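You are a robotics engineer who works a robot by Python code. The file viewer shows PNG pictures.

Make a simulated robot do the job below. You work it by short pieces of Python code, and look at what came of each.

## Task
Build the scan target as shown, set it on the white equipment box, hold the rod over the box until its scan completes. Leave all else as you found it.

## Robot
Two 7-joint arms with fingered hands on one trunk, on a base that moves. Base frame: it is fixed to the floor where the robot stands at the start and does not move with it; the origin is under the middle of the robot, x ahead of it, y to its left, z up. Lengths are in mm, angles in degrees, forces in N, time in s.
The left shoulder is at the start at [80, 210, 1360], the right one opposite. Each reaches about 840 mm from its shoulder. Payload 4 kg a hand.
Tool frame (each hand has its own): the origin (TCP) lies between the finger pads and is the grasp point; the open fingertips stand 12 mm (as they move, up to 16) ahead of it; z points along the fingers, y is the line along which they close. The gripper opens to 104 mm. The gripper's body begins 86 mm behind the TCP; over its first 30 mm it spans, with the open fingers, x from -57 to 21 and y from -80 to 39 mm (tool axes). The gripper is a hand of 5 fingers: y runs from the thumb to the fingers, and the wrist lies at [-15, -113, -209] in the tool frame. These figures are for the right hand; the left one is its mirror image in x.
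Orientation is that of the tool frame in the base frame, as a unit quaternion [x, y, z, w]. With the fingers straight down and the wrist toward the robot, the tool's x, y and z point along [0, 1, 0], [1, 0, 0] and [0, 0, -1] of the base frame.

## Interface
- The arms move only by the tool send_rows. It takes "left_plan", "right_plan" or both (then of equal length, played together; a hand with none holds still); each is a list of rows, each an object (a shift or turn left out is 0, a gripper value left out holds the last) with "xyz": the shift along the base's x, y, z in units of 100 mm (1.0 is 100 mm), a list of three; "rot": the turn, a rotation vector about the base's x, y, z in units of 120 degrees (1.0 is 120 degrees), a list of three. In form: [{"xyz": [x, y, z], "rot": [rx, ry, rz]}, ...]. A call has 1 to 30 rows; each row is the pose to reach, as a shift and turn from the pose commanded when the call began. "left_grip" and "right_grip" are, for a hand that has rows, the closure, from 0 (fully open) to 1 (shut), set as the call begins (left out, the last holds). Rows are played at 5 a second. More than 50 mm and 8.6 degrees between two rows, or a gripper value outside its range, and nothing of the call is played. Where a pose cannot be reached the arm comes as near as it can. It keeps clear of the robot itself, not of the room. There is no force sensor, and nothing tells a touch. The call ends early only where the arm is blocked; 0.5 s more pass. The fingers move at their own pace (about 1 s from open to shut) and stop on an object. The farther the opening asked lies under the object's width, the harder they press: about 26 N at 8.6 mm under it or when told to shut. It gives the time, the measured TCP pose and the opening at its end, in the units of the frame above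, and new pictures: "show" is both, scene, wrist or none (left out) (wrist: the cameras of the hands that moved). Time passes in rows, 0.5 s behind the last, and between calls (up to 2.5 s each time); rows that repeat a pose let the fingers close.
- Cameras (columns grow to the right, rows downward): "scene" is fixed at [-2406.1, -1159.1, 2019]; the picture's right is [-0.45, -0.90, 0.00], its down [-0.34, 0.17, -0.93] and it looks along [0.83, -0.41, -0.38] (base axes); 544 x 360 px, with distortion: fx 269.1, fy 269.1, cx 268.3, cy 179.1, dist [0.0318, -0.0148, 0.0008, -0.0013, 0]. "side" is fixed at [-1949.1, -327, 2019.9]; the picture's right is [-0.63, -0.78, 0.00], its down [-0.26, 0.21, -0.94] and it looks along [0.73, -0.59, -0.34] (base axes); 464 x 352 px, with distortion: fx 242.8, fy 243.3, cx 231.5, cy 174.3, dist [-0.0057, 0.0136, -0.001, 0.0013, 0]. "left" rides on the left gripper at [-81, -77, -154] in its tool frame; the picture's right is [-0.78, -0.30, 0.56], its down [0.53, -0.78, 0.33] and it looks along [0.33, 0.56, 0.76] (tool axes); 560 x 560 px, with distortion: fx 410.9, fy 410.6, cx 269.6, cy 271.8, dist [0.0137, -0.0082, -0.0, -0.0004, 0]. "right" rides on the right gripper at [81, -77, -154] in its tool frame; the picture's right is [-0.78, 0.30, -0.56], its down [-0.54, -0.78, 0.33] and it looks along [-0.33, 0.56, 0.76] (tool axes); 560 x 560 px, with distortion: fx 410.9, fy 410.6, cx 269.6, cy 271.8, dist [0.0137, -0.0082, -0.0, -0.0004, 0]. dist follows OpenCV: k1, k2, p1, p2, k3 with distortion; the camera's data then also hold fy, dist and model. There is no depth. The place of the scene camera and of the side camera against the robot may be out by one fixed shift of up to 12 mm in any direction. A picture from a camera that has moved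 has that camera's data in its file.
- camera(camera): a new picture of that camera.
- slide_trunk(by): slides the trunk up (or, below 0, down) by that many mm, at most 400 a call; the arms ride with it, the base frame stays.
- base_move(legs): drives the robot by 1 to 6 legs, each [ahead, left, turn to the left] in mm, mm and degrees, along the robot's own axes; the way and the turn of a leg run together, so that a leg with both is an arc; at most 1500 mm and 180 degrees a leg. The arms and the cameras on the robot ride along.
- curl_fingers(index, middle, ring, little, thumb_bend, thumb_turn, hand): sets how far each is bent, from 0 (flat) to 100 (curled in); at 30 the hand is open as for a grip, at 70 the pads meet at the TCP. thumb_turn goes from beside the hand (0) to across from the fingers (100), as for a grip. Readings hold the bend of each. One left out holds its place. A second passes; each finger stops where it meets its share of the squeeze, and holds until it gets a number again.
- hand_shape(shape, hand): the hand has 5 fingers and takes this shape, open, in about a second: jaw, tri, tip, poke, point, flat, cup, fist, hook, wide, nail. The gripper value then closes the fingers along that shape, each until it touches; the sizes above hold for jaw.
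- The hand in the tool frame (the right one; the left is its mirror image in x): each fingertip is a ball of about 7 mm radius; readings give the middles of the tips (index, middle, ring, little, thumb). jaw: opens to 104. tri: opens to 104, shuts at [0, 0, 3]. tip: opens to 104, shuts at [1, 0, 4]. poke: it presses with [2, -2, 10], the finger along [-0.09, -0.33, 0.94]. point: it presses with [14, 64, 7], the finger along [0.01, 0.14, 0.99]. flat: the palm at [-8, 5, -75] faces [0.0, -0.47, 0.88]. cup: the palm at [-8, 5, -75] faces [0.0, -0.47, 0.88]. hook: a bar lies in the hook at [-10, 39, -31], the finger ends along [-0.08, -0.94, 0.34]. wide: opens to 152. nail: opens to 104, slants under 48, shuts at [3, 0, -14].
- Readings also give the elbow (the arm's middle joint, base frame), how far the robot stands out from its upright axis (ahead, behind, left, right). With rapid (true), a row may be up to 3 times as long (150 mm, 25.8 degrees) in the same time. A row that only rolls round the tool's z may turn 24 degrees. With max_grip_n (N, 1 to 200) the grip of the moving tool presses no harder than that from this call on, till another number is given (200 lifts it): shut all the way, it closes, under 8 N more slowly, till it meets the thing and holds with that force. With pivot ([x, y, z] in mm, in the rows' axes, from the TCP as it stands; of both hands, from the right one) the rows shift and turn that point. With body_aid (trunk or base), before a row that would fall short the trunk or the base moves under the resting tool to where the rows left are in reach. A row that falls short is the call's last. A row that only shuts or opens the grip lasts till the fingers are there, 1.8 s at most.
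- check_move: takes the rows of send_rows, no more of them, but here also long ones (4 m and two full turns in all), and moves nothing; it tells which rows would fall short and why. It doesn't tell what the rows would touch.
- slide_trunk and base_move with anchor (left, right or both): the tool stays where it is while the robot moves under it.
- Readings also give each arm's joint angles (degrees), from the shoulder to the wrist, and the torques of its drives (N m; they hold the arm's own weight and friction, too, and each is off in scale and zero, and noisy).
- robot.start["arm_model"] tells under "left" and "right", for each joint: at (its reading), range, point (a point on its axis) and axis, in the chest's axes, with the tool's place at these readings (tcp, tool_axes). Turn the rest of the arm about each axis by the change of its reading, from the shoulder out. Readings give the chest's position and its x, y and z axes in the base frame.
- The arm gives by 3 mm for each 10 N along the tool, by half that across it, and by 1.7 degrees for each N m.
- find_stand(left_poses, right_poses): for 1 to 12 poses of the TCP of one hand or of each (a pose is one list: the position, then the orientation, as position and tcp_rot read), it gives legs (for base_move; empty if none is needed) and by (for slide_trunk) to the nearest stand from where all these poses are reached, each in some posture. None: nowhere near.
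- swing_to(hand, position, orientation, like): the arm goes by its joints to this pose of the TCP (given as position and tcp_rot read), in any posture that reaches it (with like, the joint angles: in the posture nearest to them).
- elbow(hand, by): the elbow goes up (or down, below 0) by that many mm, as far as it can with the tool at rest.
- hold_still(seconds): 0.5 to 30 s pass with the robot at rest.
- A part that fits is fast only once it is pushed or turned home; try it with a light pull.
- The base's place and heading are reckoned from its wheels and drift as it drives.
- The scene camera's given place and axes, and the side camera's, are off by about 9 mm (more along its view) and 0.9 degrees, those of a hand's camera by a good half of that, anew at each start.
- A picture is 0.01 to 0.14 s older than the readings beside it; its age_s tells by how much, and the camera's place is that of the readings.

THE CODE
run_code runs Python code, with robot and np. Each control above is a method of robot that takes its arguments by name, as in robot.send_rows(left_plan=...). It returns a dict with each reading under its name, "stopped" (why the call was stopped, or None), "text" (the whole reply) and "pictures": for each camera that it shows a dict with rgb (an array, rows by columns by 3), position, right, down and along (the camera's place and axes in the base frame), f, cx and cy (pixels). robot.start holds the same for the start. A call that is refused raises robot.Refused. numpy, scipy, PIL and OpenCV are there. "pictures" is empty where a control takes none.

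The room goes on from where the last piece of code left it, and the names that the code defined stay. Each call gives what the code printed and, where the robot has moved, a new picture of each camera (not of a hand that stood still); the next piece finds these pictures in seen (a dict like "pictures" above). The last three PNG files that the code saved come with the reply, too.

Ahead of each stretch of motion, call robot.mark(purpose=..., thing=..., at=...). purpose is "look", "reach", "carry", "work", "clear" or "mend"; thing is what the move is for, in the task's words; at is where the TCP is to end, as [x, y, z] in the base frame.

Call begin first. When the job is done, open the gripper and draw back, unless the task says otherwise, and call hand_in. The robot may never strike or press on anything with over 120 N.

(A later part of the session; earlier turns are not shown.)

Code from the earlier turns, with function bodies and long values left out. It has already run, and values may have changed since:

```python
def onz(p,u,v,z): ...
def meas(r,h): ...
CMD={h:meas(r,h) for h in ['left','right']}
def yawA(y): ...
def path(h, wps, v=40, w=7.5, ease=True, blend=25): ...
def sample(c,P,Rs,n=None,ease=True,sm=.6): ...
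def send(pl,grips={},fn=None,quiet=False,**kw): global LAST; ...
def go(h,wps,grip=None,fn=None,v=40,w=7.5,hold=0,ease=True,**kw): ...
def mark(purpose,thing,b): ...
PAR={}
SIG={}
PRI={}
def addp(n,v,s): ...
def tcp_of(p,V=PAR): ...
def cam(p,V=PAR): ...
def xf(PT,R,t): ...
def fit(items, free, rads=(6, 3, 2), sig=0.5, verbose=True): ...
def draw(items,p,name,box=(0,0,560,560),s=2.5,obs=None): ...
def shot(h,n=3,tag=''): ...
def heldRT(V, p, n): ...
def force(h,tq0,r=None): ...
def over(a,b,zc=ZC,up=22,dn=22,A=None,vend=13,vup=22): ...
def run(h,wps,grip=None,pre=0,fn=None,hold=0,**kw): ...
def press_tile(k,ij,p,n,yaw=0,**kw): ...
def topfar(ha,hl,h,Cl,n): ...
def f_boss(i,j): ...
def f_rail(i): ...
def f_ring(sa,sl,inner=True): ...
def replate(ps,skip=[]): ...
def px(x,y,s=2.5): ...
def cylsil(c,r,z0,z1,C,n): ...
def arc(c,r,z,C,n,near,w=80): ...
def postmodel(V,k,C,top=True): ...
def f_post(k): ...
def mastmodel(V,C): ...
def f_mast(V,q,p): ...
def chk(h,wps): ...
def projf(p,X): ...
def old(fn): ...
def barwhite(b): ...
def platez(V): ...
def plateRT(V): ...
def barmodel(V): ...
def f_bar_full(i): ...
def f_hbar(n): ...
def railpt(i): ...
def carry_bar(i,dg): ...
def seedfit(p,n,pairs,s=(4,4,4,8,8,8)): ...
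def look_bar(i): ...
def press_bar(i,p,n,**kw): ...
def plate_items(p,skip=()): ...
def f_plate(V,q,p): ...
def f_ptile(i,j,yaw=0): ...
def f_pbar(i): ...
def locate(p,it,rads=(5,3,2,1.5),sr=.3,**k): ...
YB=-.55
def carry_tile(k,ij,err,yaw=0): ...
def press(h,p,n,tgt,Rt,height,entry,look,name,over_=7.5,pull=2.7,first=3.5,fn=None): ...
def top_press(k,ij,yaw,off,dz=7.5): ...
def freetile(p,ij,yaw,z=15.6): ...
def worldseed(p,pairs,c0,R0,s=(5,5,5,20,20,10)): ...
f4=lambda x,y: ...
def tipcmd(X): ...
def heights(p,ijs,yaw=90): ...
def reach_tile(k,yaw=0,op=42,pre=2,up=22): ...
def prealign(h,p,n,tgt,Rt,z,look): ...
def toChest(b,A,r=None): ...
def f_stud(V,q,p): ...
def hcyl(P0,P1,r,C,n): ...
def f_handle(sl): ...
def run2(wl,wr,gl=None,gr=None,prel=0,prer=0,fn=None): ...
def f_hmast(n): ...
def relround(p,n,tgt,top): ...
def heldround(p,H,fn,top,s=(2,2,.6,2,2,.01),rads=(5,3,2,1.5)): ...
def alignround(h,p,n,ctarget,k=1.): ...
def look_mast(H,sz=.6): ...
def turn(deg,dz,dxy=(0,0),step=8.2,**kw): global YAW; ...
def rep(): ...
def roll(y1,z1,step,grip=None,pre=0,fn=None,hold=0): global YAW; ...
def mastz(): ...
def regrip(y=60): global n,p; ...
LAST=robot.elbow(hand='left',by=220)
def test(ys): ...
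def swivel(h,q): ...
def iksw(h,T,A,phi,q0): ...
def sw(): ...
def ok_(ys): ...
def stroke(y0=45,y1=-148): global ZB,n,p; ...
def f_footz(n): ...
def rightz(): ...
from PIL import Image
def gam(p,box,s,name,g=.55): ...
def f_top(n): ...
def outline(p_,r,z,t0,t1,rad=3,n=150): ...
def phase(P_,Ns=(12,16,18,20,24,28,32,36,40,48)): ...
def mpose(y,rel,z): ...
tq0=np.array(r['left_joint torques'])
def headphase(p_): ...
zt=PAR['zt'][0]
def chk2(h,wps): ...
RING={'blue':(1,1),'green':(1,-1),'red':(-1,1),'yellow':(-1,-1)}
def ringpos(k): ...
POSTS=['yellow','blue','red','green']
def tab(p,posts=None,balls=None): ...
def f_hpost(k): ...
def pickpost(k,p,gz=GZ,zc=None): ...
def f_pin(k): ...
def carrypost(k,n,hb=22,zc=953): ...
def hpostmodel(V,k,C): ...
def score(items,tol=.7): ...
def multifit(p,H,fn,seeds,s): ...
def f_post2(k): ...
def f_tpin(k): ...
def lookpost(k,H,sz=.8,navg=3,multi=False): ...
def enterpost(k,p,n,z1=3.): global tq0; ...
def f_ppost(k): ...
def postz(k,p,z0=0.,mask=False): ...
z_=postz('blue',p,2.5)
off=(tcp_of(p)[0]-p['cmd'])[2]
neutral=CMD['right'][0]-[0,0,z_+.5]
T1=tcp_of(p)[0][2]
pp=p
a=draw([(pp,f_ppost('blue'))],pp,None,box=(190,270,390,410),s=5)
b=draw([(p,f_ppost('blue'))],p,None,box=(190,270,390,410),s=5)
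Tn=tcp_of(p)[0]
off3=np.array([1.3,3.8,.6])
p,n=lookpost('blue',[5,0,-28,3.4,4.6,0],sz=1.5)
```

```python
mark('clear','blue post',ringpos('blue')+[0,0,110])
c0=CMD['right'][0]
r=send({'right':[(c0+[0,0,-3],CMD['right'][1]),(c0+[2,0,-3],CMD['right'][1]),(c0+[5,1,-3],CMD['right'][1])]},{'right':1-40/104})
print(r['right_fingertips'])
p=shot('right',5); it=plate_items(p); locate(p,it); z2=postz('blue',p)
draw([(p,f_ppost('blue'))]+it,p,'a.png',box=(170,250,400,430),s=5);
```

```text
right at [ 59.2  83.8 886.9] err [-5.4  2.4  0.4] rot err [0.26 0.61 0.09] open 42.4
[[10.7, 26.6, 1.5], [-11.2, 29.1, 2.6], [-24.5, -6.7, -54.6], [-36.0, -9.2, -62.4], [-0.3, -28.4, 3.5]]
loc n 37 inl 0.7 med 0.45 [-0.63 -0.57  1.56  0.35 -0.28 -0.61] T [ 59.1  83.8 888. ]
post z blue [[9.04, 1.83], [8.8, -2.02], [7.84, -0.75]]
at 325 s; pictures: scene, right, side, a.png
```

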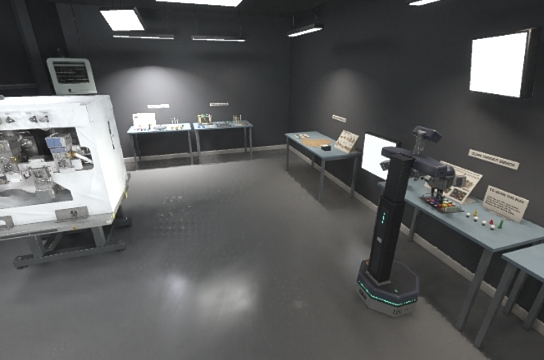

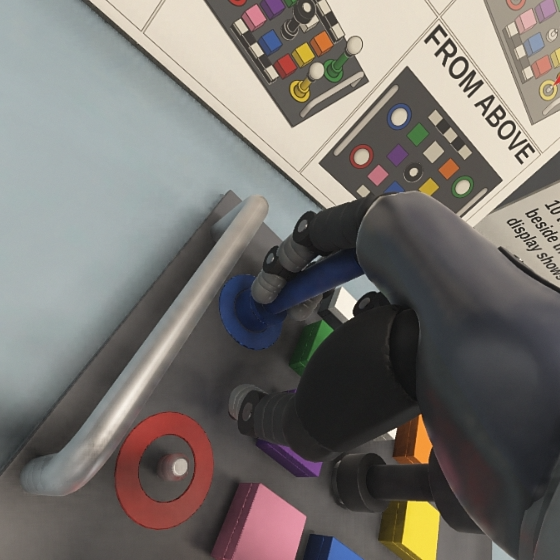

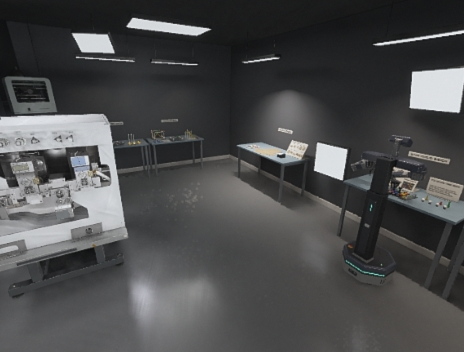

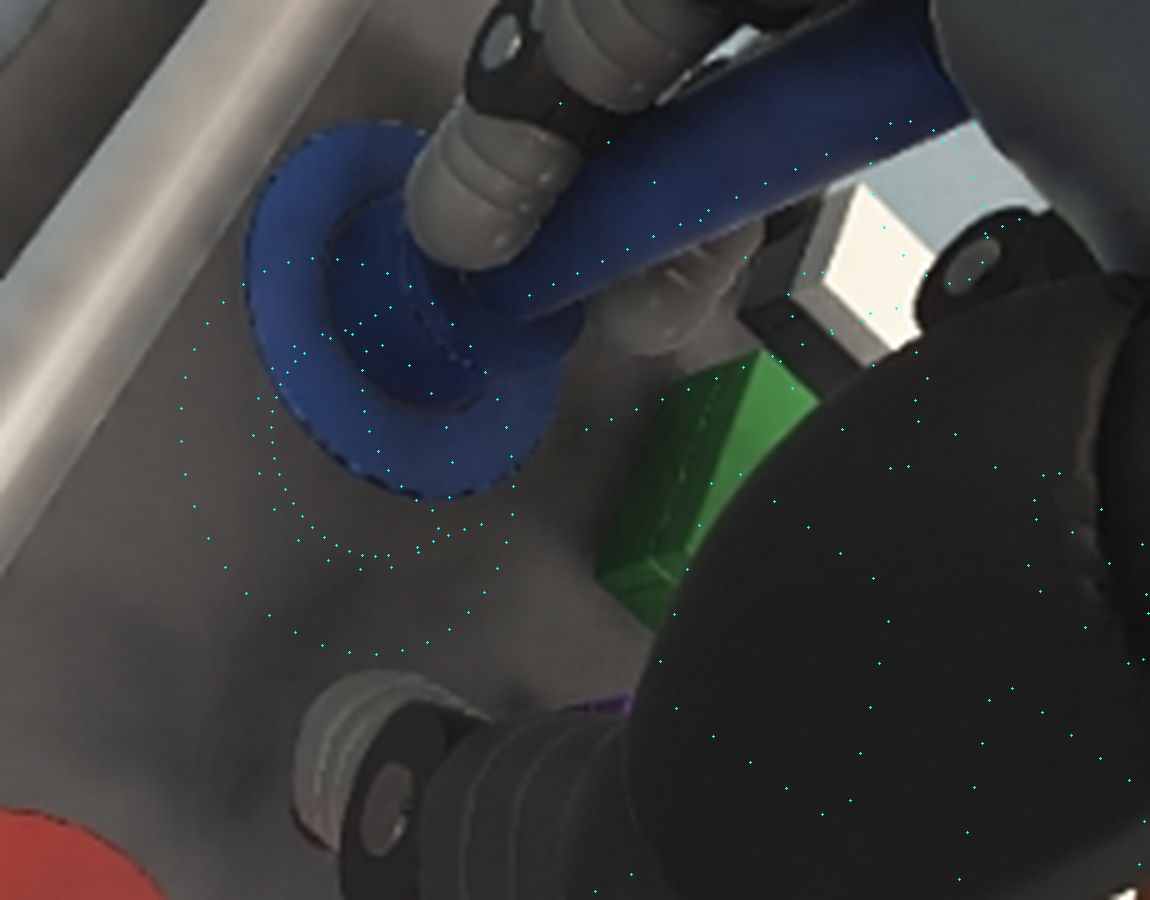

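```python
def seedplate(p,pts):
    # pts: {ring colour: pixel}
    q=cam(p); z=plateRT(PAR)[1][2]; X=np.array([onz(q,*u,z)[:2] for u in pts.values()]); L=np.array([[RING[k][0]*PAR['pd'][3],RING[k][1]*PAR['pd'][2]] for k in pts])
    dX=X-X.mean(0); dL=L-L.mean(0); th=np.arctan2((dL[:,0]*dX[:,1]-dL[:,1]*dX[:,0]).sum(),(dL*dX).sum()); R2=np.array([[np.cos(th),-np.sin(th)],[np.sin(th),np.cos(th)]])
    PAR['plate'][:2]=X.mean(0)-R2@L.mean(0); PAR['plate'][2]=np.degrees(th); print(PAR['plate'])
def replate2(ps,rads=(6,4,2,1.5),skip=[]):
    it=[]
    for p_ in ps: it+=plate_items(p_,skip); addp('n%d'%p_['id'],np.zeros(6),[.8,.8,.8,.13,.13,.13])
    PRI['plate']=PAR['plate'].copy(); SIG['plate']=np.array([5,5,2,.01])
    fit(it,['plate']+['n%d'%p_['id'] for p_ in ps],rads=rads,sig=.3); return it
PAR['n%d'%p['id']][:]=0
seedplate(p,{'blue':(251,311),'red':(165,468)})
pl=shot('left',4)
it=replate2([p]); it=replate2([p,pl]); postz('blue',p)
T_,A_=tcp_of(p); print([ (A_.T@(ringpos('blue')+[0,0,z]-T_)).round(1) for z in (25,50,88)], LAST['right_bend'])
draw([(p,f_ppost('blue'))]+it,p,'a.png',s=2); draw(it+[(pl,f_ppost('blue'))],pl,'b.png',box=(60,0,380,320),s=3.5);
```

```text
[26.09 -4.04 -9.93  8.03]
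n 144 med 0.17 inl 0.95
   plate [26.89 -4.61 -9.86  8.03] +- [0.82 0.79 0.13 0.01]
   n120 [-0.02  0.01 -0.59  0.06 -0.15 -0.  ] +- [0.79 0.79 0.09 0.04 0.06 0.13]
n 446 med 0.22 inl 0.88
   plate [27.32 -4.5  -9.81  8.03] +- [0.64 0.58 0.09 0.01]
   n120 [ 0.35  0.14 -0.59  0.06 -0.14  0.04] +- [0.59 0.58 0.09 0.04 0.06 0.09]
   n121 [-0.36 -0.15 -0.95  0.12 -0.13 -0.08] +- [0.6  0.58 0.38 0.04 0.05 0.09]
post z blue [[35.64, 0.01], [35.61, 0.05], [28.96, -2.34]]
[array([ 0.2, 28.2,  3.2]), array([ -1.3,  30.1, -21.7]), array([ -3.7,  33.1, -59.5])] [56.0, 54.0, 95.0, 96.0, 55.0, 100.0]
at 325 s; pictures: a.png, b.png
```

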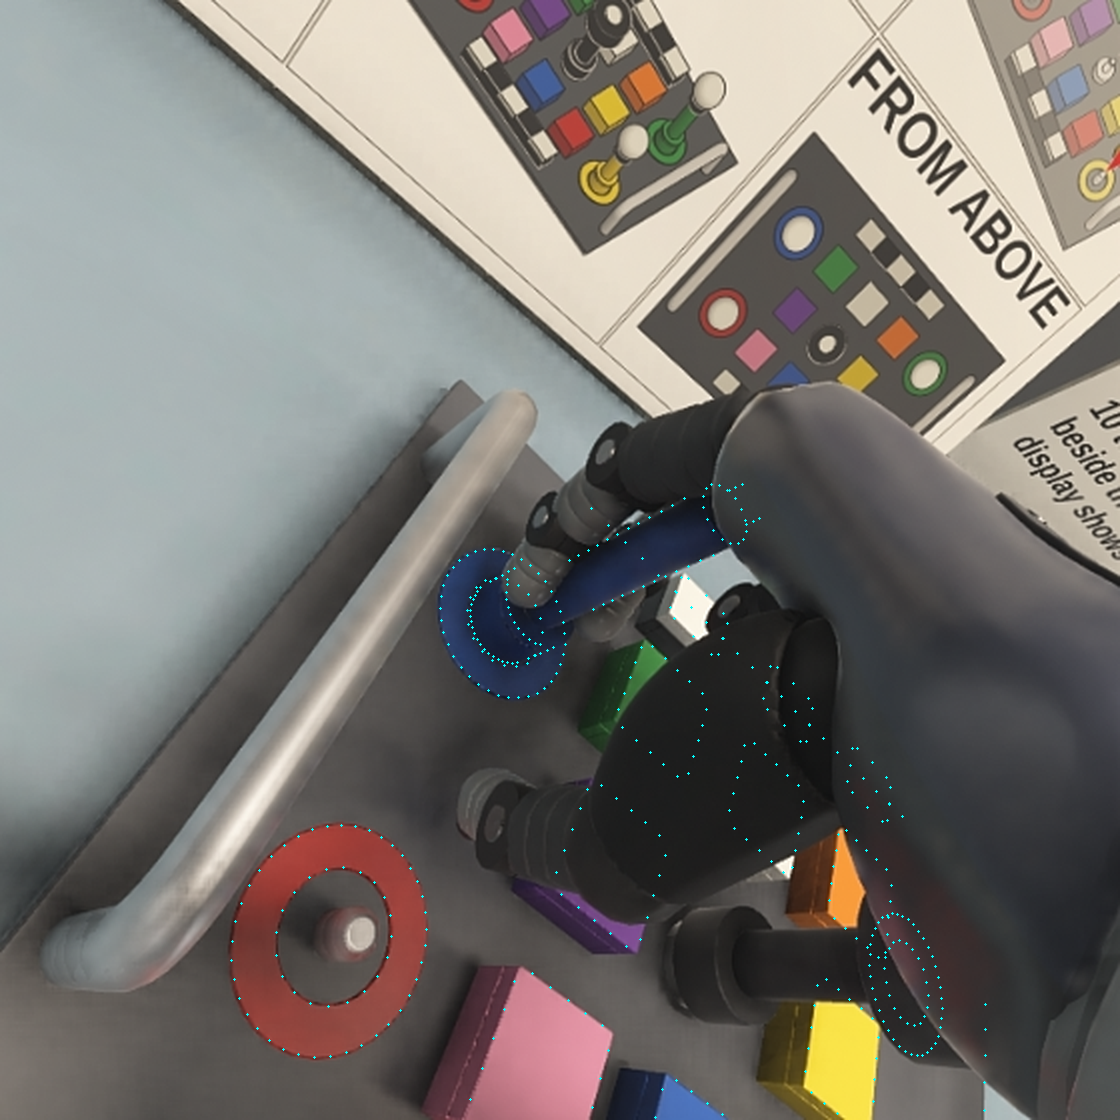

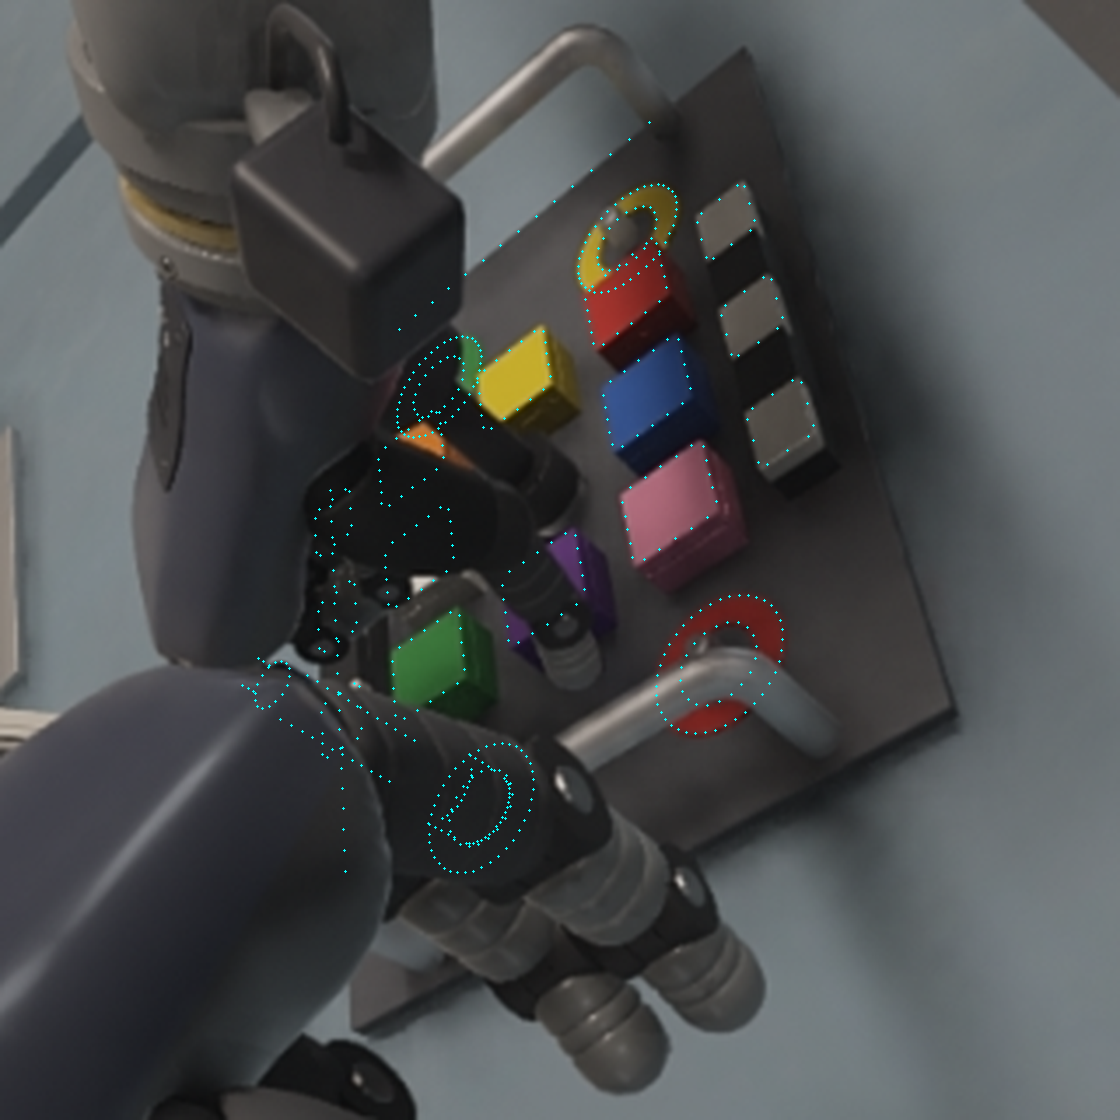

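```python
mark('mend','blue post',CMD['right'][0])
r=robot.curl_fingers(middle=36,hand='right'); LAST=r; print(r['right_fingertips'],meas(r,'right')[0]-CMD['right'][0])
p=shot('right',3); it=plate_items(p); locate(p,it,rads=(7,4,2,1.5)); postz('blue',p)
T_,A_=tcp_of(p); print([ (A_.T@(ringpos('blue')+[0,0,z]-T_)).round(1) for z in (25,50,88)], LAST['right_bend'])
draw([(p,f_ppost('blue'))]+it,p,'a.png',box=(170,190,400,430),s=4.5);
```

```text
[[5.3, 39.0, 3.0], [-11.1, 50.7, 3.8], [-24.5, -6.7, -54.6], [-36.0, -9.2, -62.4], [-0.3, -28.4, 3.5]] [-1.51  0.92 -1.18]
loc n 152 inl 0.91 med 0.15 [-0.93  0.4   0.43  0.1   0.15  0.35] T [ 63.   84.3 887. ]
post z blue [[44.6, -0.06], [41.91, 0.18], [32.19, -1.8]]
[array([ 0.4, 25.1,  4.3]), array([ -1.2,  27.3, -20.5]), array([ -3.8,  30.5, -58.3])] [46.0, 36.0, 95.0, 96.0, 51.0, 100.0]
at 326 s; pictures: scene, right, side, a.png
```

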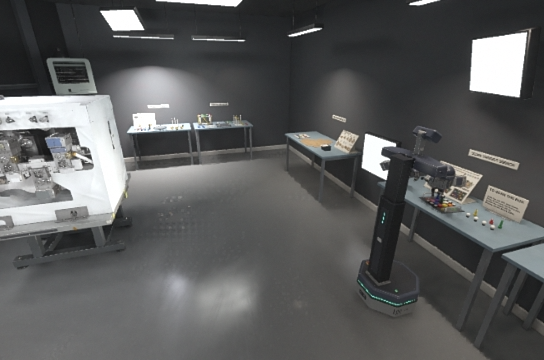

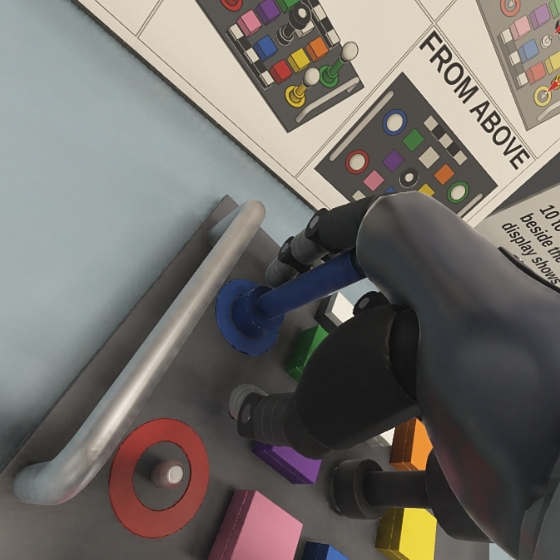

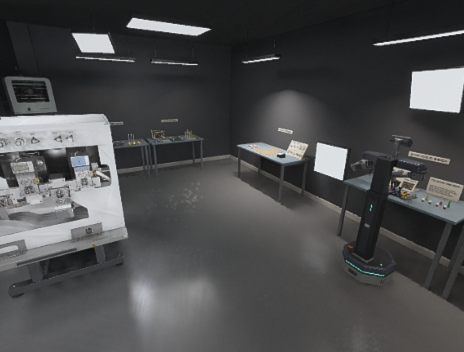

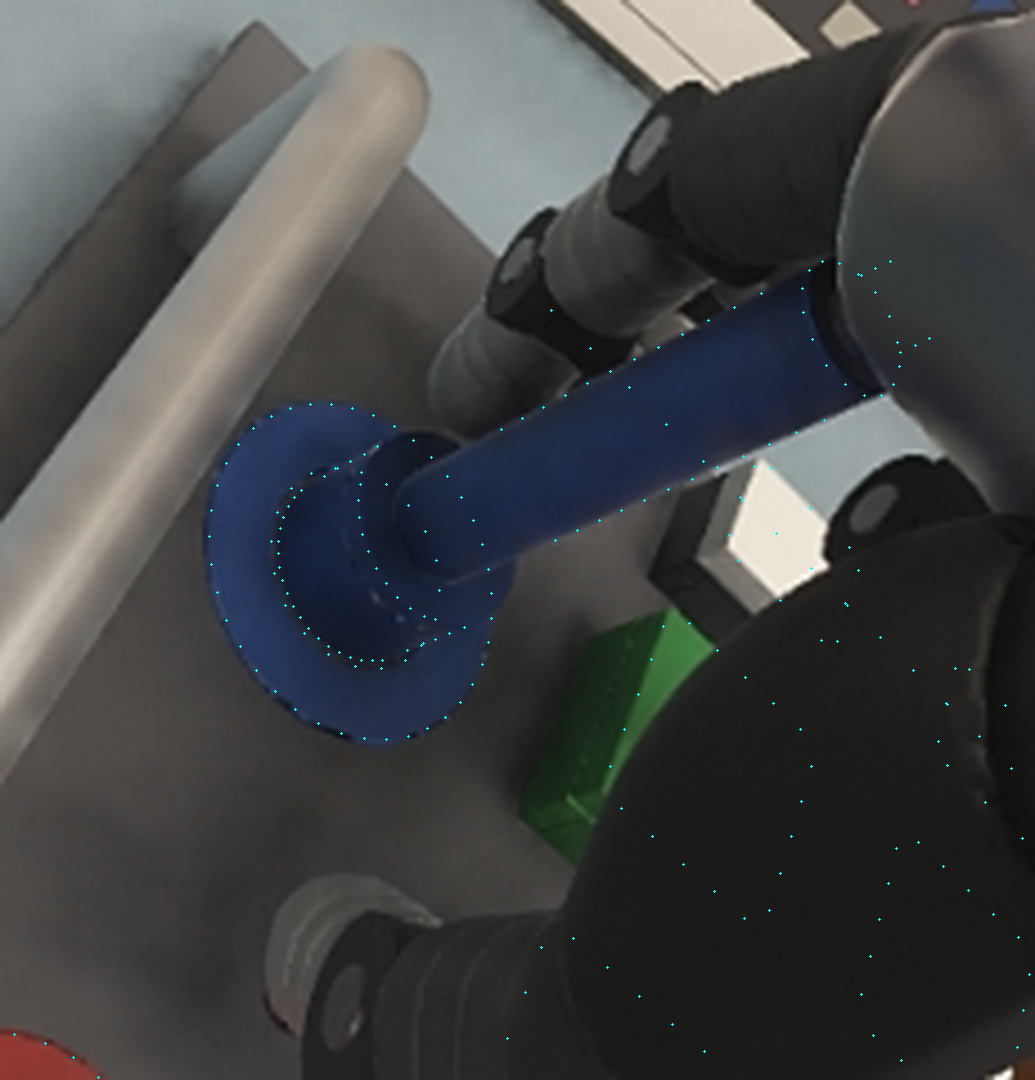

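```python
POSTS.remove('blue'); ONPLATE=['blue']
_pi3=plate_items
def plate_items(p,skip=()): return _pi3(p,skip)
c0=CMD['right'][0]; gp=np.r_[PAR['pp_green'],zt]; OFR=np.array([-2.4,.3,1.3])
mark('clear','blue post',c0+[22,0,85])
w1=[(c0+[16,1,14],None,14),(c0+[23,1,50],yawA(YB),25),(c0+[23,1,84],None,30)]
w2=[(c0+[28,-40,95],None,45),(gp-OFR+[0,35,112],None,48),(gp-OFR+[0,0,95],None,35),(gp-OFR+[0,0,55],None,22)]
poses=sample(*path('right',w1+w2)); k=[i for i,x in enumerate(poses) if x[0][2]>c0[2]+82][0]+1; print(len(poses),k)
send({'right':poses[:k]},{},quiet=True)
mark('reach','green post',gp+[0,0,15.5])
send({'right':poses[k:]},{'right':1-44/104})
print(LAST['right_shape'],LAST['right_fingertips'])
p=shot('right',3); it=tab(p); locate(p,it); draw(it,p,'a.png',s=2)
pl=shot('left',3)
```

```text
19 5
right at [ 131.8 -432.5  904. ] err [-2.2  2.1 -0.6] rot err [-0.1  -0.12  0.08] open 43.2
tri [[8.0, 29.6, 3.7], [-8.3, 28.8, 4.7], [-24.5, -7.2, -55.4], [-36.5, -7.6, -62.7], [-0.1, -30.0, 2.9]]
loc n 120 inl 0.86 med 0.22 [-0.59  0.03  0.49 -0.31 -0.26 -0.04] T [ 130.8 -433.5  905.2]
at 331 s; pictures: scene, right, side, a.png
```

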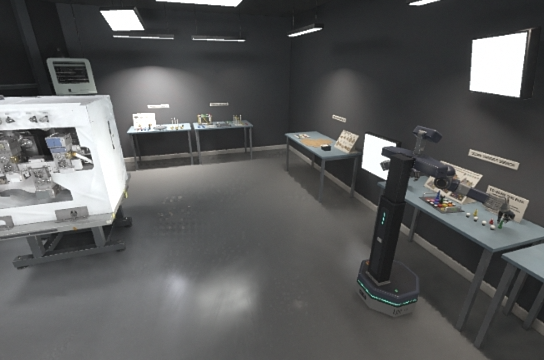

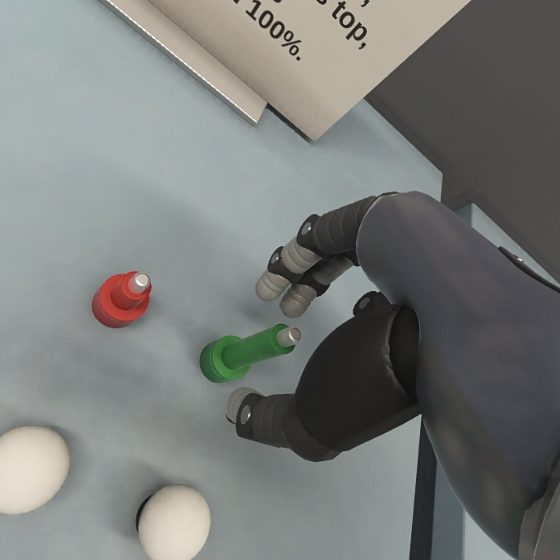

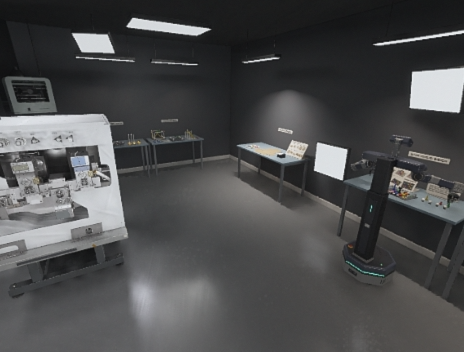

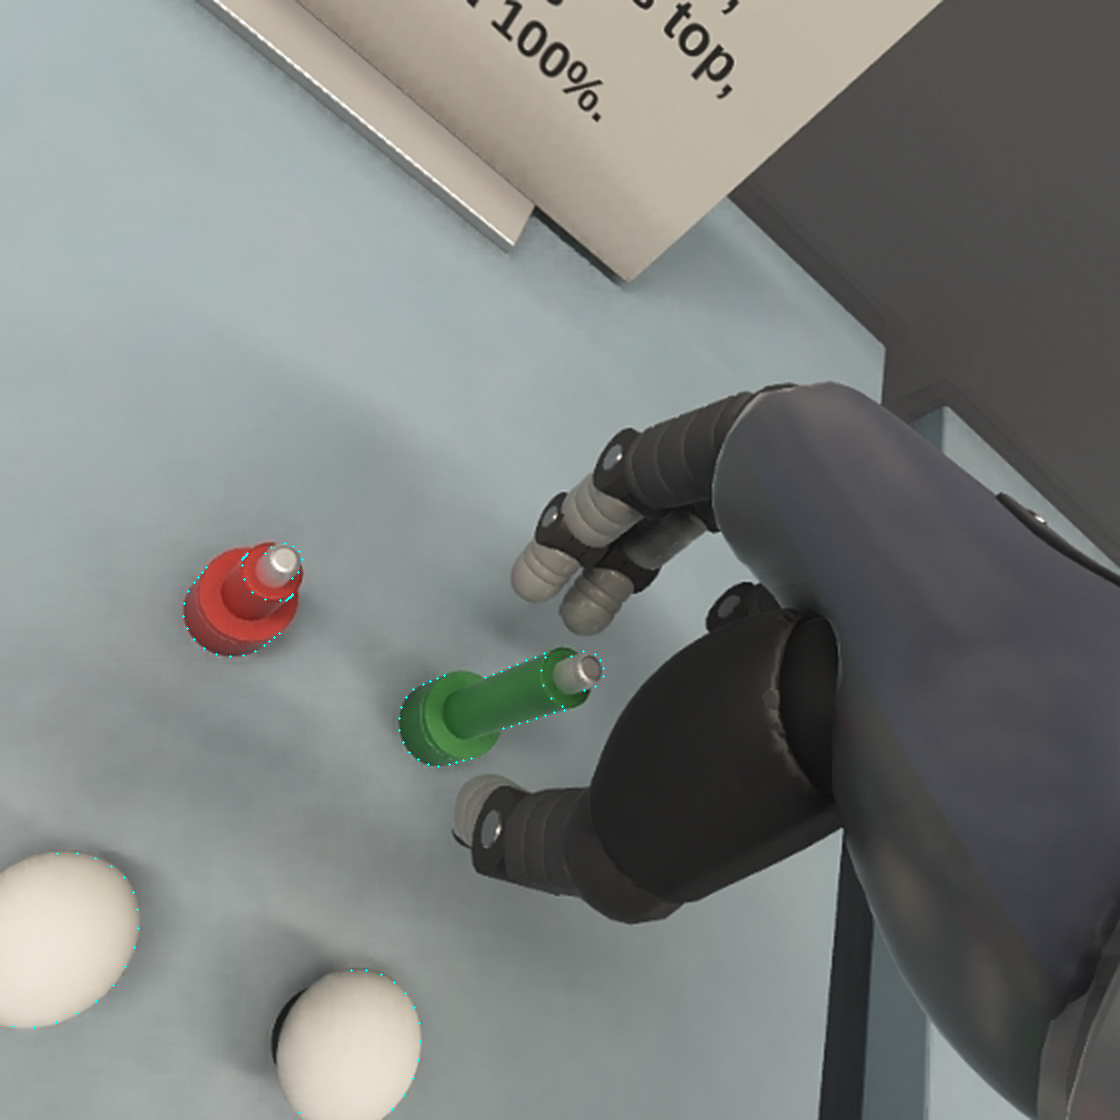

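```python
def pickpost(k,p,gz=15.,fn=20):
    b=np.r_[PAR['pp_'+k],zt]; off=tcp_of(p)[0]-p['cmd']
    g=b+[0,.5,gz]-off
    mark('reach',k+' post',g)
    run('right',[(g,None,16)],quiet=True)
    r=send({'right':[CMD['right']]},{'right':1.0},fn=fn,quiet=True); print('open',r['right_opening'],r['right_fingertips'])
    POSTS.remove(k)
    return r['right_opening']
def carrypost(k,H,hb=17,zc=940,offp=(0.,2.5,1.)):
    tgt=ringpos(k)+[0,0,hb]-np.array(H[:3])-np.array(offp)
    mark('carry',k+' post',tgt)
    return run('right',over(CMD['right'][0],tgt,zc=zc,up=45,dn=25,A=yawA(YB)),quiet=True)
# refine green height
ii=[(p,f_post2('green'),False),(p,f_post2('red'),False)]+tab(p,[])
for k_ in ['ph_green','ph_red']: PRI[k_]=PAR[k_].copy(); SIG[k_]=np.array([.7])
fit(ii,['ph_green','ph_red','n%d'%p['id']],rads=(2,1.5),sig=.3)
itl=replate2([pl],rads=(4,2,1.5))
o=pickpost('green',p)
H=np.array([0,-.5,-15,0,0,0.])
if 15<o<26:
    carrypost('green',H)
    p,n=lookpost('green',H,sz=.8,multi=True)
    draw(lookpost.d,p,'a.png',box=(140,230,420,450),s=4.5)
```

```text
n 199 med 0.17 inl 0.95
   ph_green [64.39] +- [0.13]
   ph_red [34.45] +- [0.17]
   n123 [-0.61  0.06  0.51 -0.35 -0.32 -0.02] +- [0.04 0.04 0.09 0.06 0.06 0.03]
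n 346 med 0.19 inl 0.93
   plate [ 27.88  -4.18 -10.12   8.03] +- [1.05 0.82 0.13 0.01]
   n124 [-0.01 -0.01  0.03  0.13  0.09 -0.  ] +- [0.79 0.79 0.33 0.03 0.04 0.13]
open 18.7 [[9.0, 16.5, 3.7], [-7.8, 15.2, 4.9], [-24.5, -7.2, -55.4], [-36.2, -7.7, -61.1], [-0.3, -17.1, 3.2]]
loc n 186 inl 0.94 med 0.14 [-0.3   0.9  -0.57  0.02 -0.04  0.02] T [  54.1 -107.8  891.5]
53.0 [  0.34   2.34 -14.79   0.63   2.64  -0.  ]
52.5 [  0.4    2.31 -14.87   0.64   2.63  -0.  ]
48.7 [  0.81   1.96 -15.49   0.2    2.11  -0.  ]
32.0 [ -1.63   2.5  -14.92   2.06   6.64  -0.  ]
bottom rel [-0.46  3.09 16.81] top xy [2.27 2.6 ] tilt [ 2.4 -0.4] | tcp-cmd [-0.9  2.8  0.6] in hand [  0.3   2.3 -14.8   0.6   2.6  -0. ]
at 337 s; pictures: scene, right, side, a.png
```

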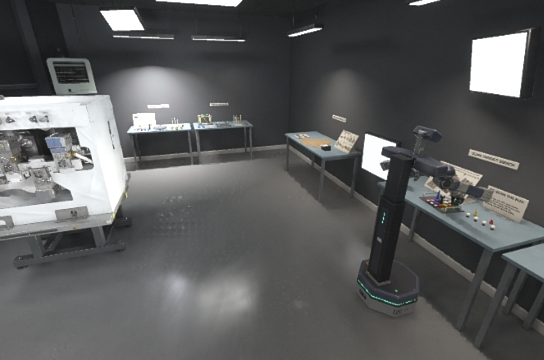

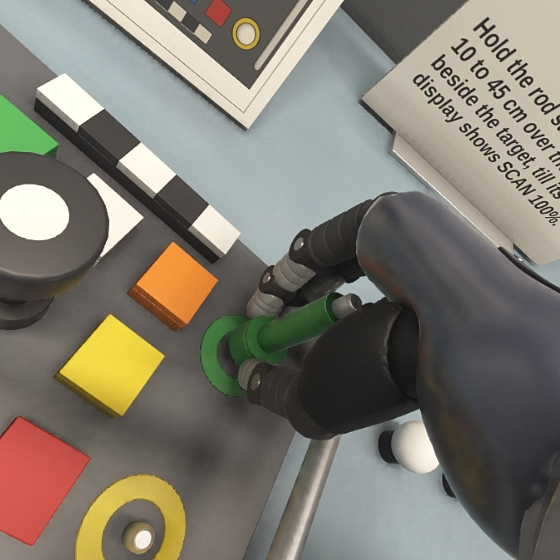

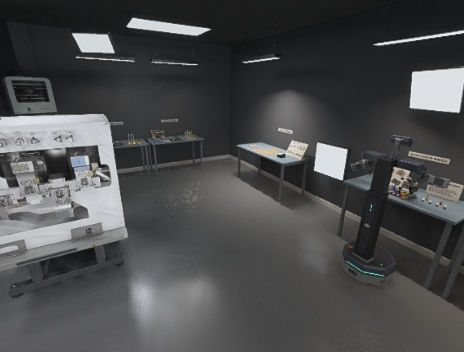

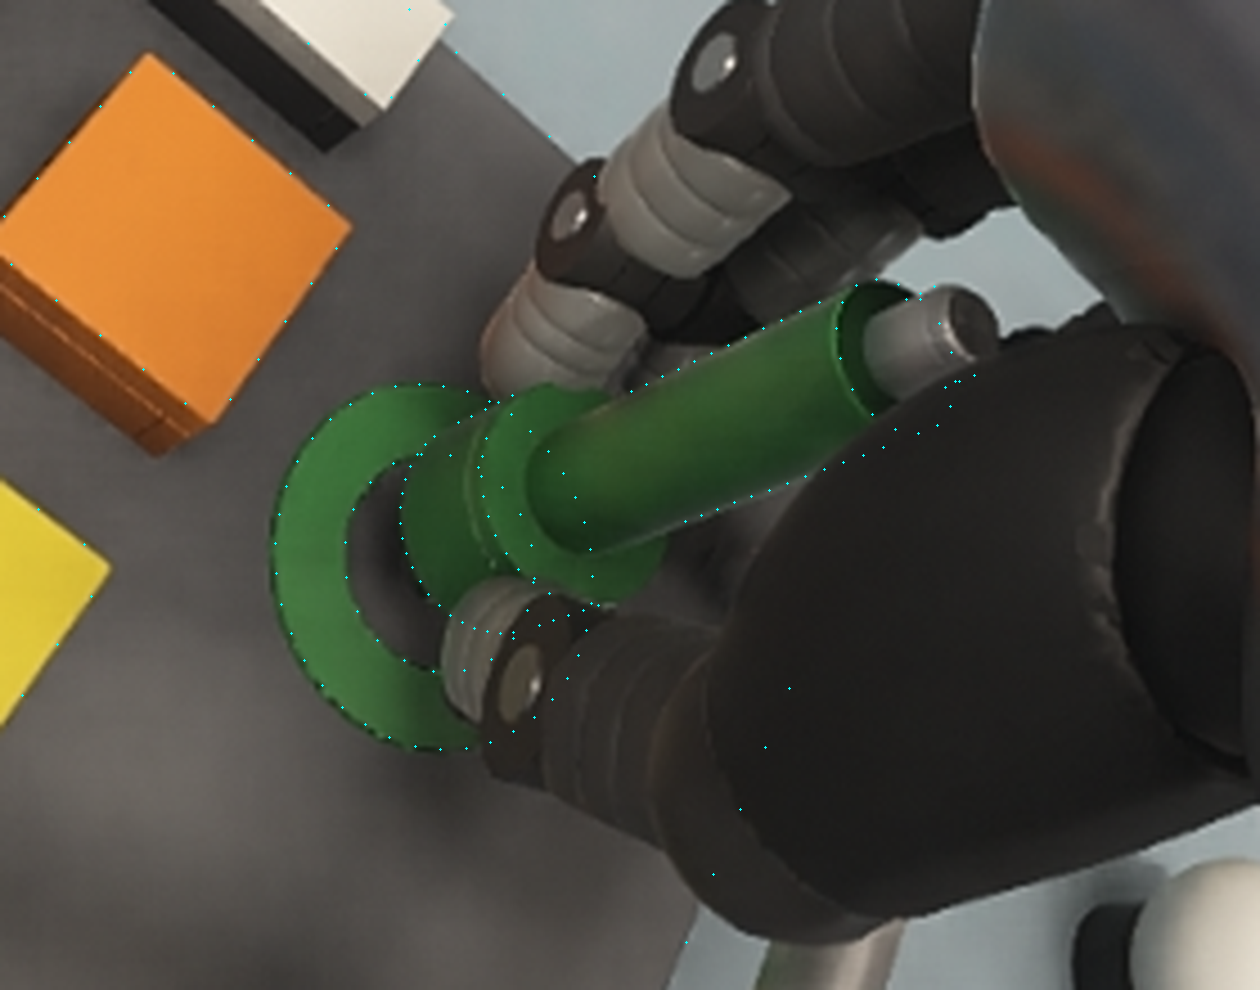

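```python
def enterpost(k,p,n,z1=3.):
    global tq0
    tq0=np.array(LAST['right_joint torques'])
    pos,A=alignround('right',p,n,ringpos(k),k=.9); mark('work',k+' post',pos)
    go('right',[(pos+[0,0,12.5],A,4),(pos+[0,0,z1],None,3.5)],quiet=True); print('F',force('right',tq0))
    return lookpost(k,PAR[n])
def presspost(k,p,n,over_=10.,pull=2.7):
    z_=postz(k,p,2.5)
    if z_>5: print('NOT ENTERED'); return p,n,False
    off=(tcp_of(p)[0]-p['cmd'])[2]
    neutral=CMD['right'][0]-[0,0,z_]
    go('right',[(neutral-[0,0,over_],None,3.5)],quiet=True); print('F press',force('right',tq0))
    p,n=lookpost(k,PAR[n],sz=1.2); z1=postz(k,p); T1=tcp_of(p)[0][2]; print(p['tips'][[0,1,4]].tolist())
    go('right',[((*neutral[:2],T1-off+pull),None,4.5)],quiet=True); print('F pull',force('right',tq0))
    p,n=lookpost(k,PAR[n],sz=1.2); z2=postz(k,p); hr=tcp_of(p)[0][2]-T1; print('hand rise',round(hr,2),'post rise',round(z2-z1,2),p['tips'][[0,1,4]].tolist())
    return p,n,(z2<.9 and hr<pull-1.2)
p,n=enterpost('green',p,n)
R_,c_=heldRT(PAR,p,n)
if np.linalg.norm((c_-ringpos('green'))[:2])<1.6 and c_[2]-ringpos('green')[2]<5:
    p,n,ok=presspost('green',p,n); print(ok)
draw(lookpost.d,p,'a.png',box=(140,230,420,450),s=4.5);
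```

```text
F [ 0.7  1.2 -2.3]
loc n 174 inl 0.94 med 0.15 [-0.15 -0.24 -1.07  0.06 -0.01  0.02] T [  53.8 -110.7  878.3]
52.1 [ -0.31   2.72 -13.13   0.1    2.18  -0.  ]
bottom rel [-0.93  0.54  5.31] top xy [-1.08  0.96] tilt [-0.1  0.4] | tcp-cmd [-1.1  2.9  1.3] in hand [ -0.3   2.7 -13.1   0.1   2.2  -0. ]
at 338 s; pictures: scene, right, side, a.png
```

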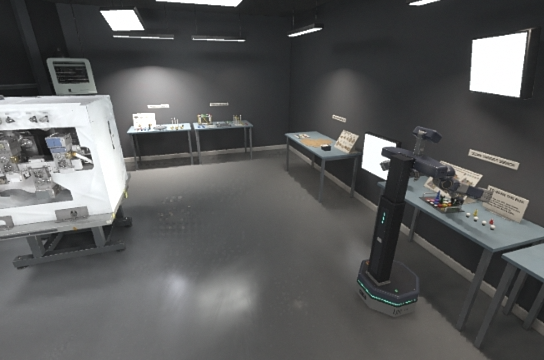

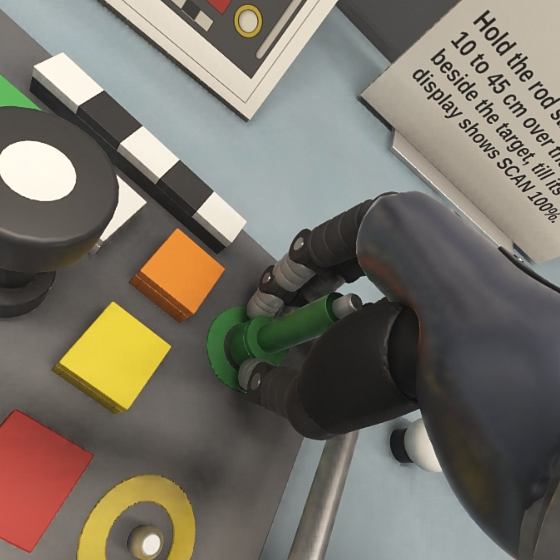

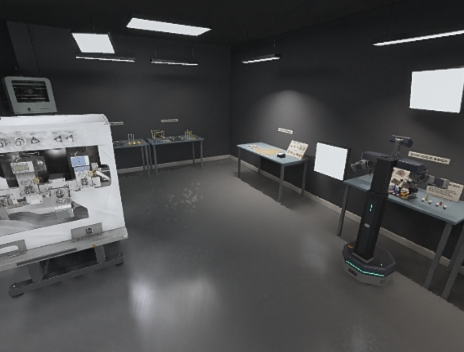

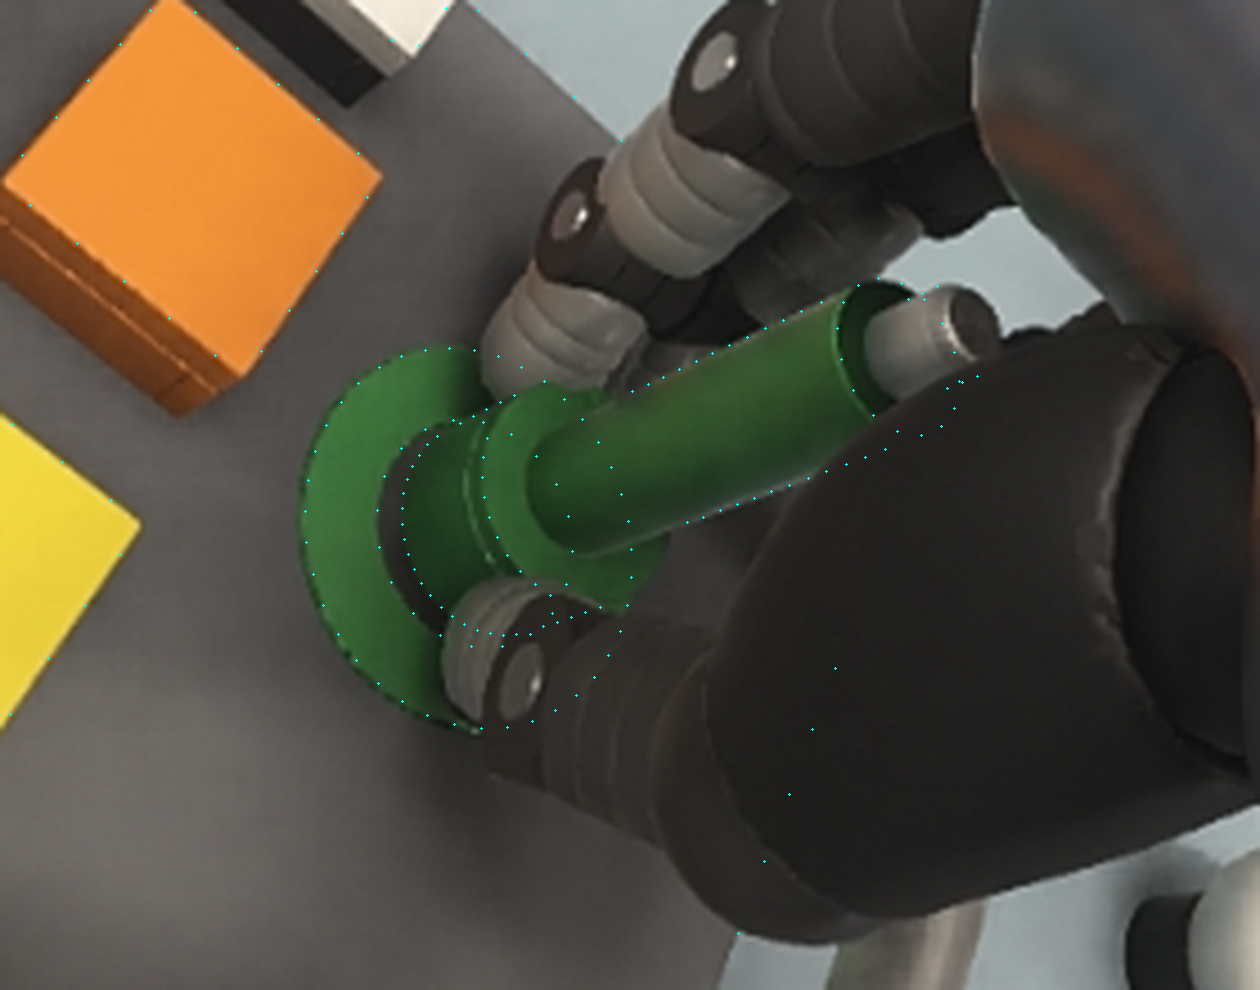

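```python
p,n,ok=presspost('green',p,n); print(ok)
draw([(p,f_ppost('green'))],p,'a.png',box=(140,230,420,450),s=4.5);
```

```text
post z green [[48.48, 3.83], [48.3, 3.79], [31.58, 1.47]]
F press [  2.2   2.6 -16. ]
loc n 165 inl 0.92 med 0.13 [ 0.32  0.82  0.2  -0.01 -0.07 -0.04] T [  55.1 -110.8  871.4]
51.4 [  0.07   2.2  -14.33   1.82   3.99  -0.  ]
bottom rel [ 0.95 -0.1  -2.76] top xy [ 2.18 -1.79] tilt [ 1.1 -1.5] | tcp-cmd [0.2 2.8 8.2] in hand [  0.1   2.2 -14.3   1.8   4.   -0. ]
post z green [[43.67, -0.16], [43.56, -0.2], [31.88, -1.46]]
[[8.6, 14.2, 2.1], [-8.7, 13.0, 2.0], [-1.4, -14.9, 3.5]]
F pull [-1.9 -1.2  2.3]
loc n 164 inl 0.89 med 0.15 [-1.05  0.82  0.03 -0.02 -0.02 -0.03] T [  54.5 -110.9  873.1]
45.5 [ -1.15   3.56 -12.84   2.35   4.44  -0.  ]
bottom rel [-1.08  1.17  0.3 ] top xy [ 1.3  -0.97] tilt [ 2.1 -1.9] | tcp-cmd [-0.4  2.7  0.2] in hand [ -1.1   3.6 -12.8   2.4   4.4  -0. ]
post z green [[40.56, -0.17], [40.05, -0.19], [36.11, -1.64]]
hand rise 1.65 post rise -0.0 [[9.0, 15.8, 3.7], [-7.8, 13.6, 3.5], [-1.4, -14.9, 3.5]]
False
at 341 s; pictures: scene, right, side, a.png
```

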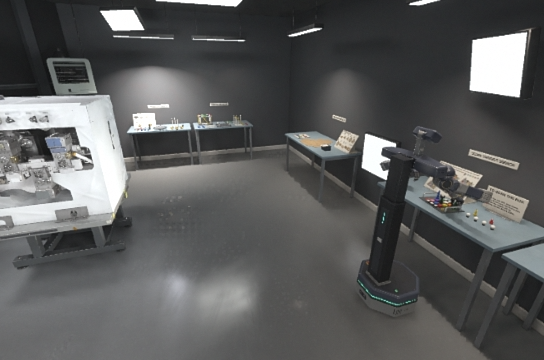

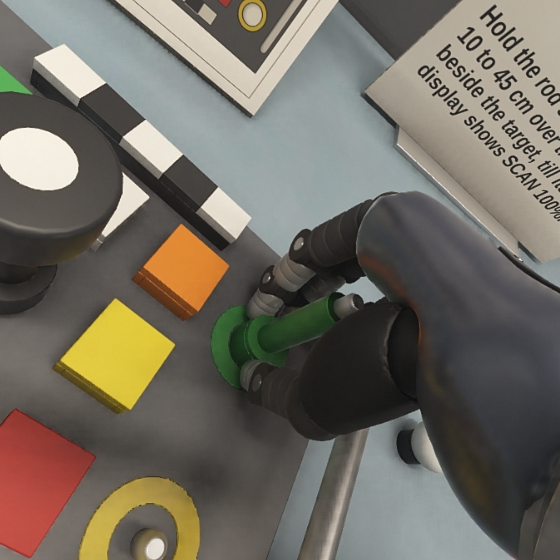

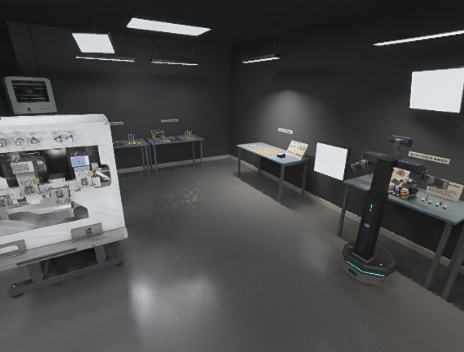

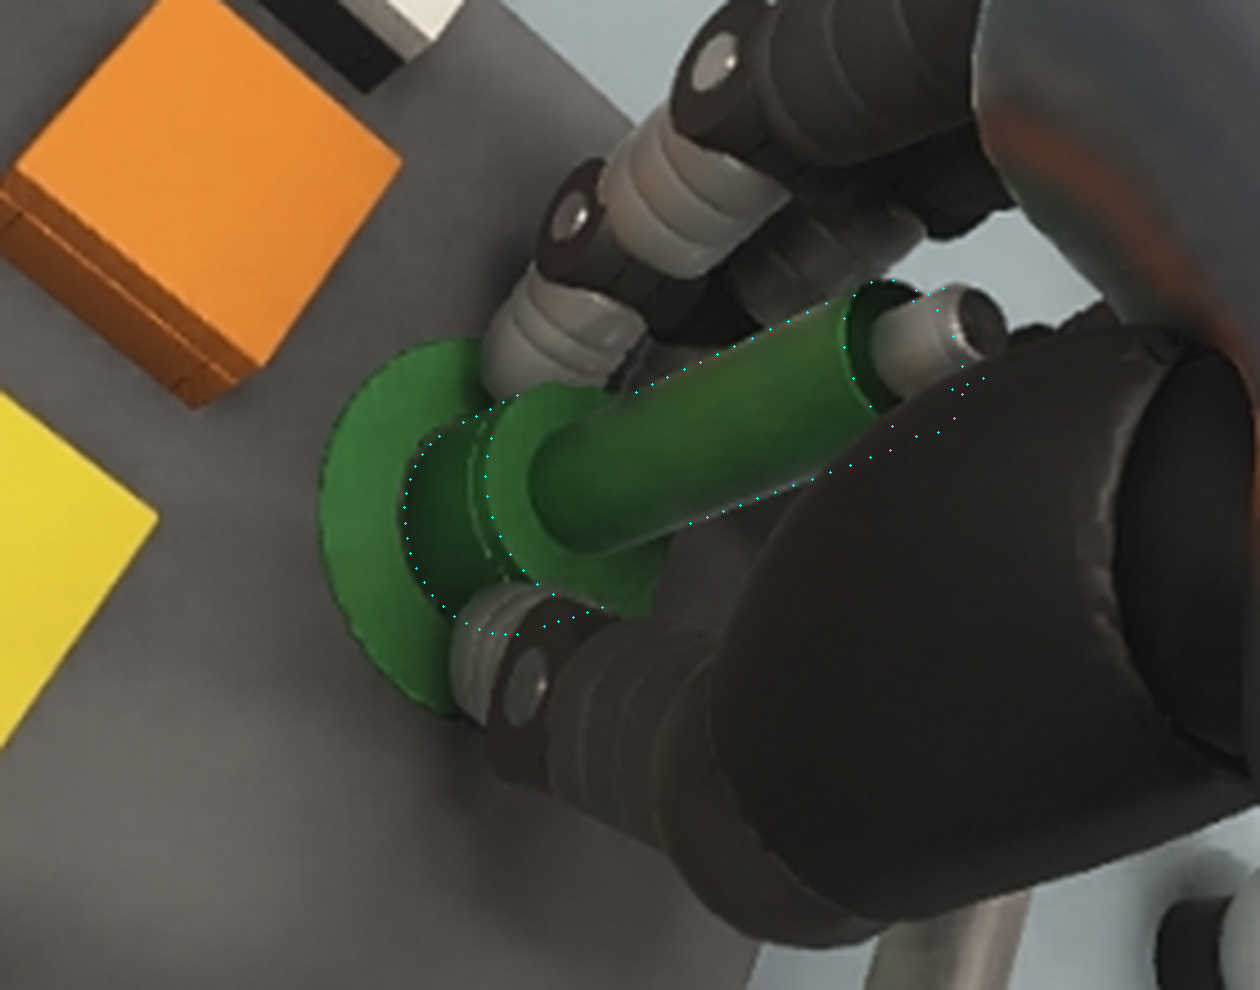

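```python
ONPLATE.append('green')
def nextpost(k,prev,zc,zlook=45):
    c0=CMD['right'][0]; gp=np.r_[PAR['pp_'+k],zt]; t=gp-OFR; ztop=ringpos(prev)[2]+PAR['ph_'+prev][0]+9.5
    d=(t-c0)*[1,1,0]; e=d/np.linalg.norm(d)
    z1=ztop+13; zc=max(zc,z1+5); zl=zt+PAR['ph_'+k][0]+9.5+14
    mark('reach',k+' post',gp+[0,0,15])
    w=[(c0+[0,0,20],None,20),((*c0[:2],z1),yawA(YB),32),((*(c0+e*30)[:2],zc),None,40),((*(t-e*30)[:2],max(zc-8,zl+8)),None,45),((*t[:2],zl),None,35),(t+[0,0,zlook],None,22)]
    run('right',w,grip=1-42/104,pre=2,quiet=True)
    p=shot('right',3); it=tab(p); locate(p,it); draw(it,p,'b.png',s=1.5); return p
OFR=np.array([-2.4,.8,1.])
p=nextpost('yellow','green',955)
print(tcp_of(p)[0]-np.r_[PAR['pp_yellow'],zt])
o=pickpost('yellow',p,gz=15.5)
H=np.array([0,1,-15.3,0,1.5,0.])
if 15<o<26:
    carrypost('yellow',H,zc=938,offp=(-1,2.7,1))
    p,n=lookpost('yellow',H,sz=.5,multi=True)
    draw(lookpost.d,p,'a.png',box=(140,230,420,450),s=4.5)
```

```text
loc n 88 inl 0.94 med 0.15 [-1.36 -0.09  0.03  0.06 -0.11 -0.01] T [ 133.9 -239.7  897.1]
[ 0.46 -0.2  46.19]
open 17.7 [[8.5, 13.1, 3.9], [-9.1, 15.9, 3.8], [-25.1, -7.8, -55.3], [-37.0, -9.2, -62.2], [-0.6, -19.3, 2.4]]
loc n 269 inl 0.88 med 0.22 [0.27 0.13 0.01 0.04 0.01 0.02] T [-34.3 -93.7 891.2]
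39.5 [ -1.69   0.08 -14.86   2.85   0.87   0.  ]
38.4 [ -1.69   1.09 -15.47   7.38   4.04   0.  ]
30.7 [ -1.97  -0.77 -15.54  -2.78   8.2    0.  ]
30.4 [  0.5    1.58 -15.1    6.95  -1.03   0.  ]
bottom rel [-2.34 -0.88 16.5 ] top xy [-1.61 -3.22] tilt [ 0.9 -2.7] | tcp-cmd [-1.6  2.8  0.1] in hand [ -1.7   0.1 -14.9   2.9   0.9   0. ]
at 350 s; pictures: scene, right, side, b.png, a.png
```

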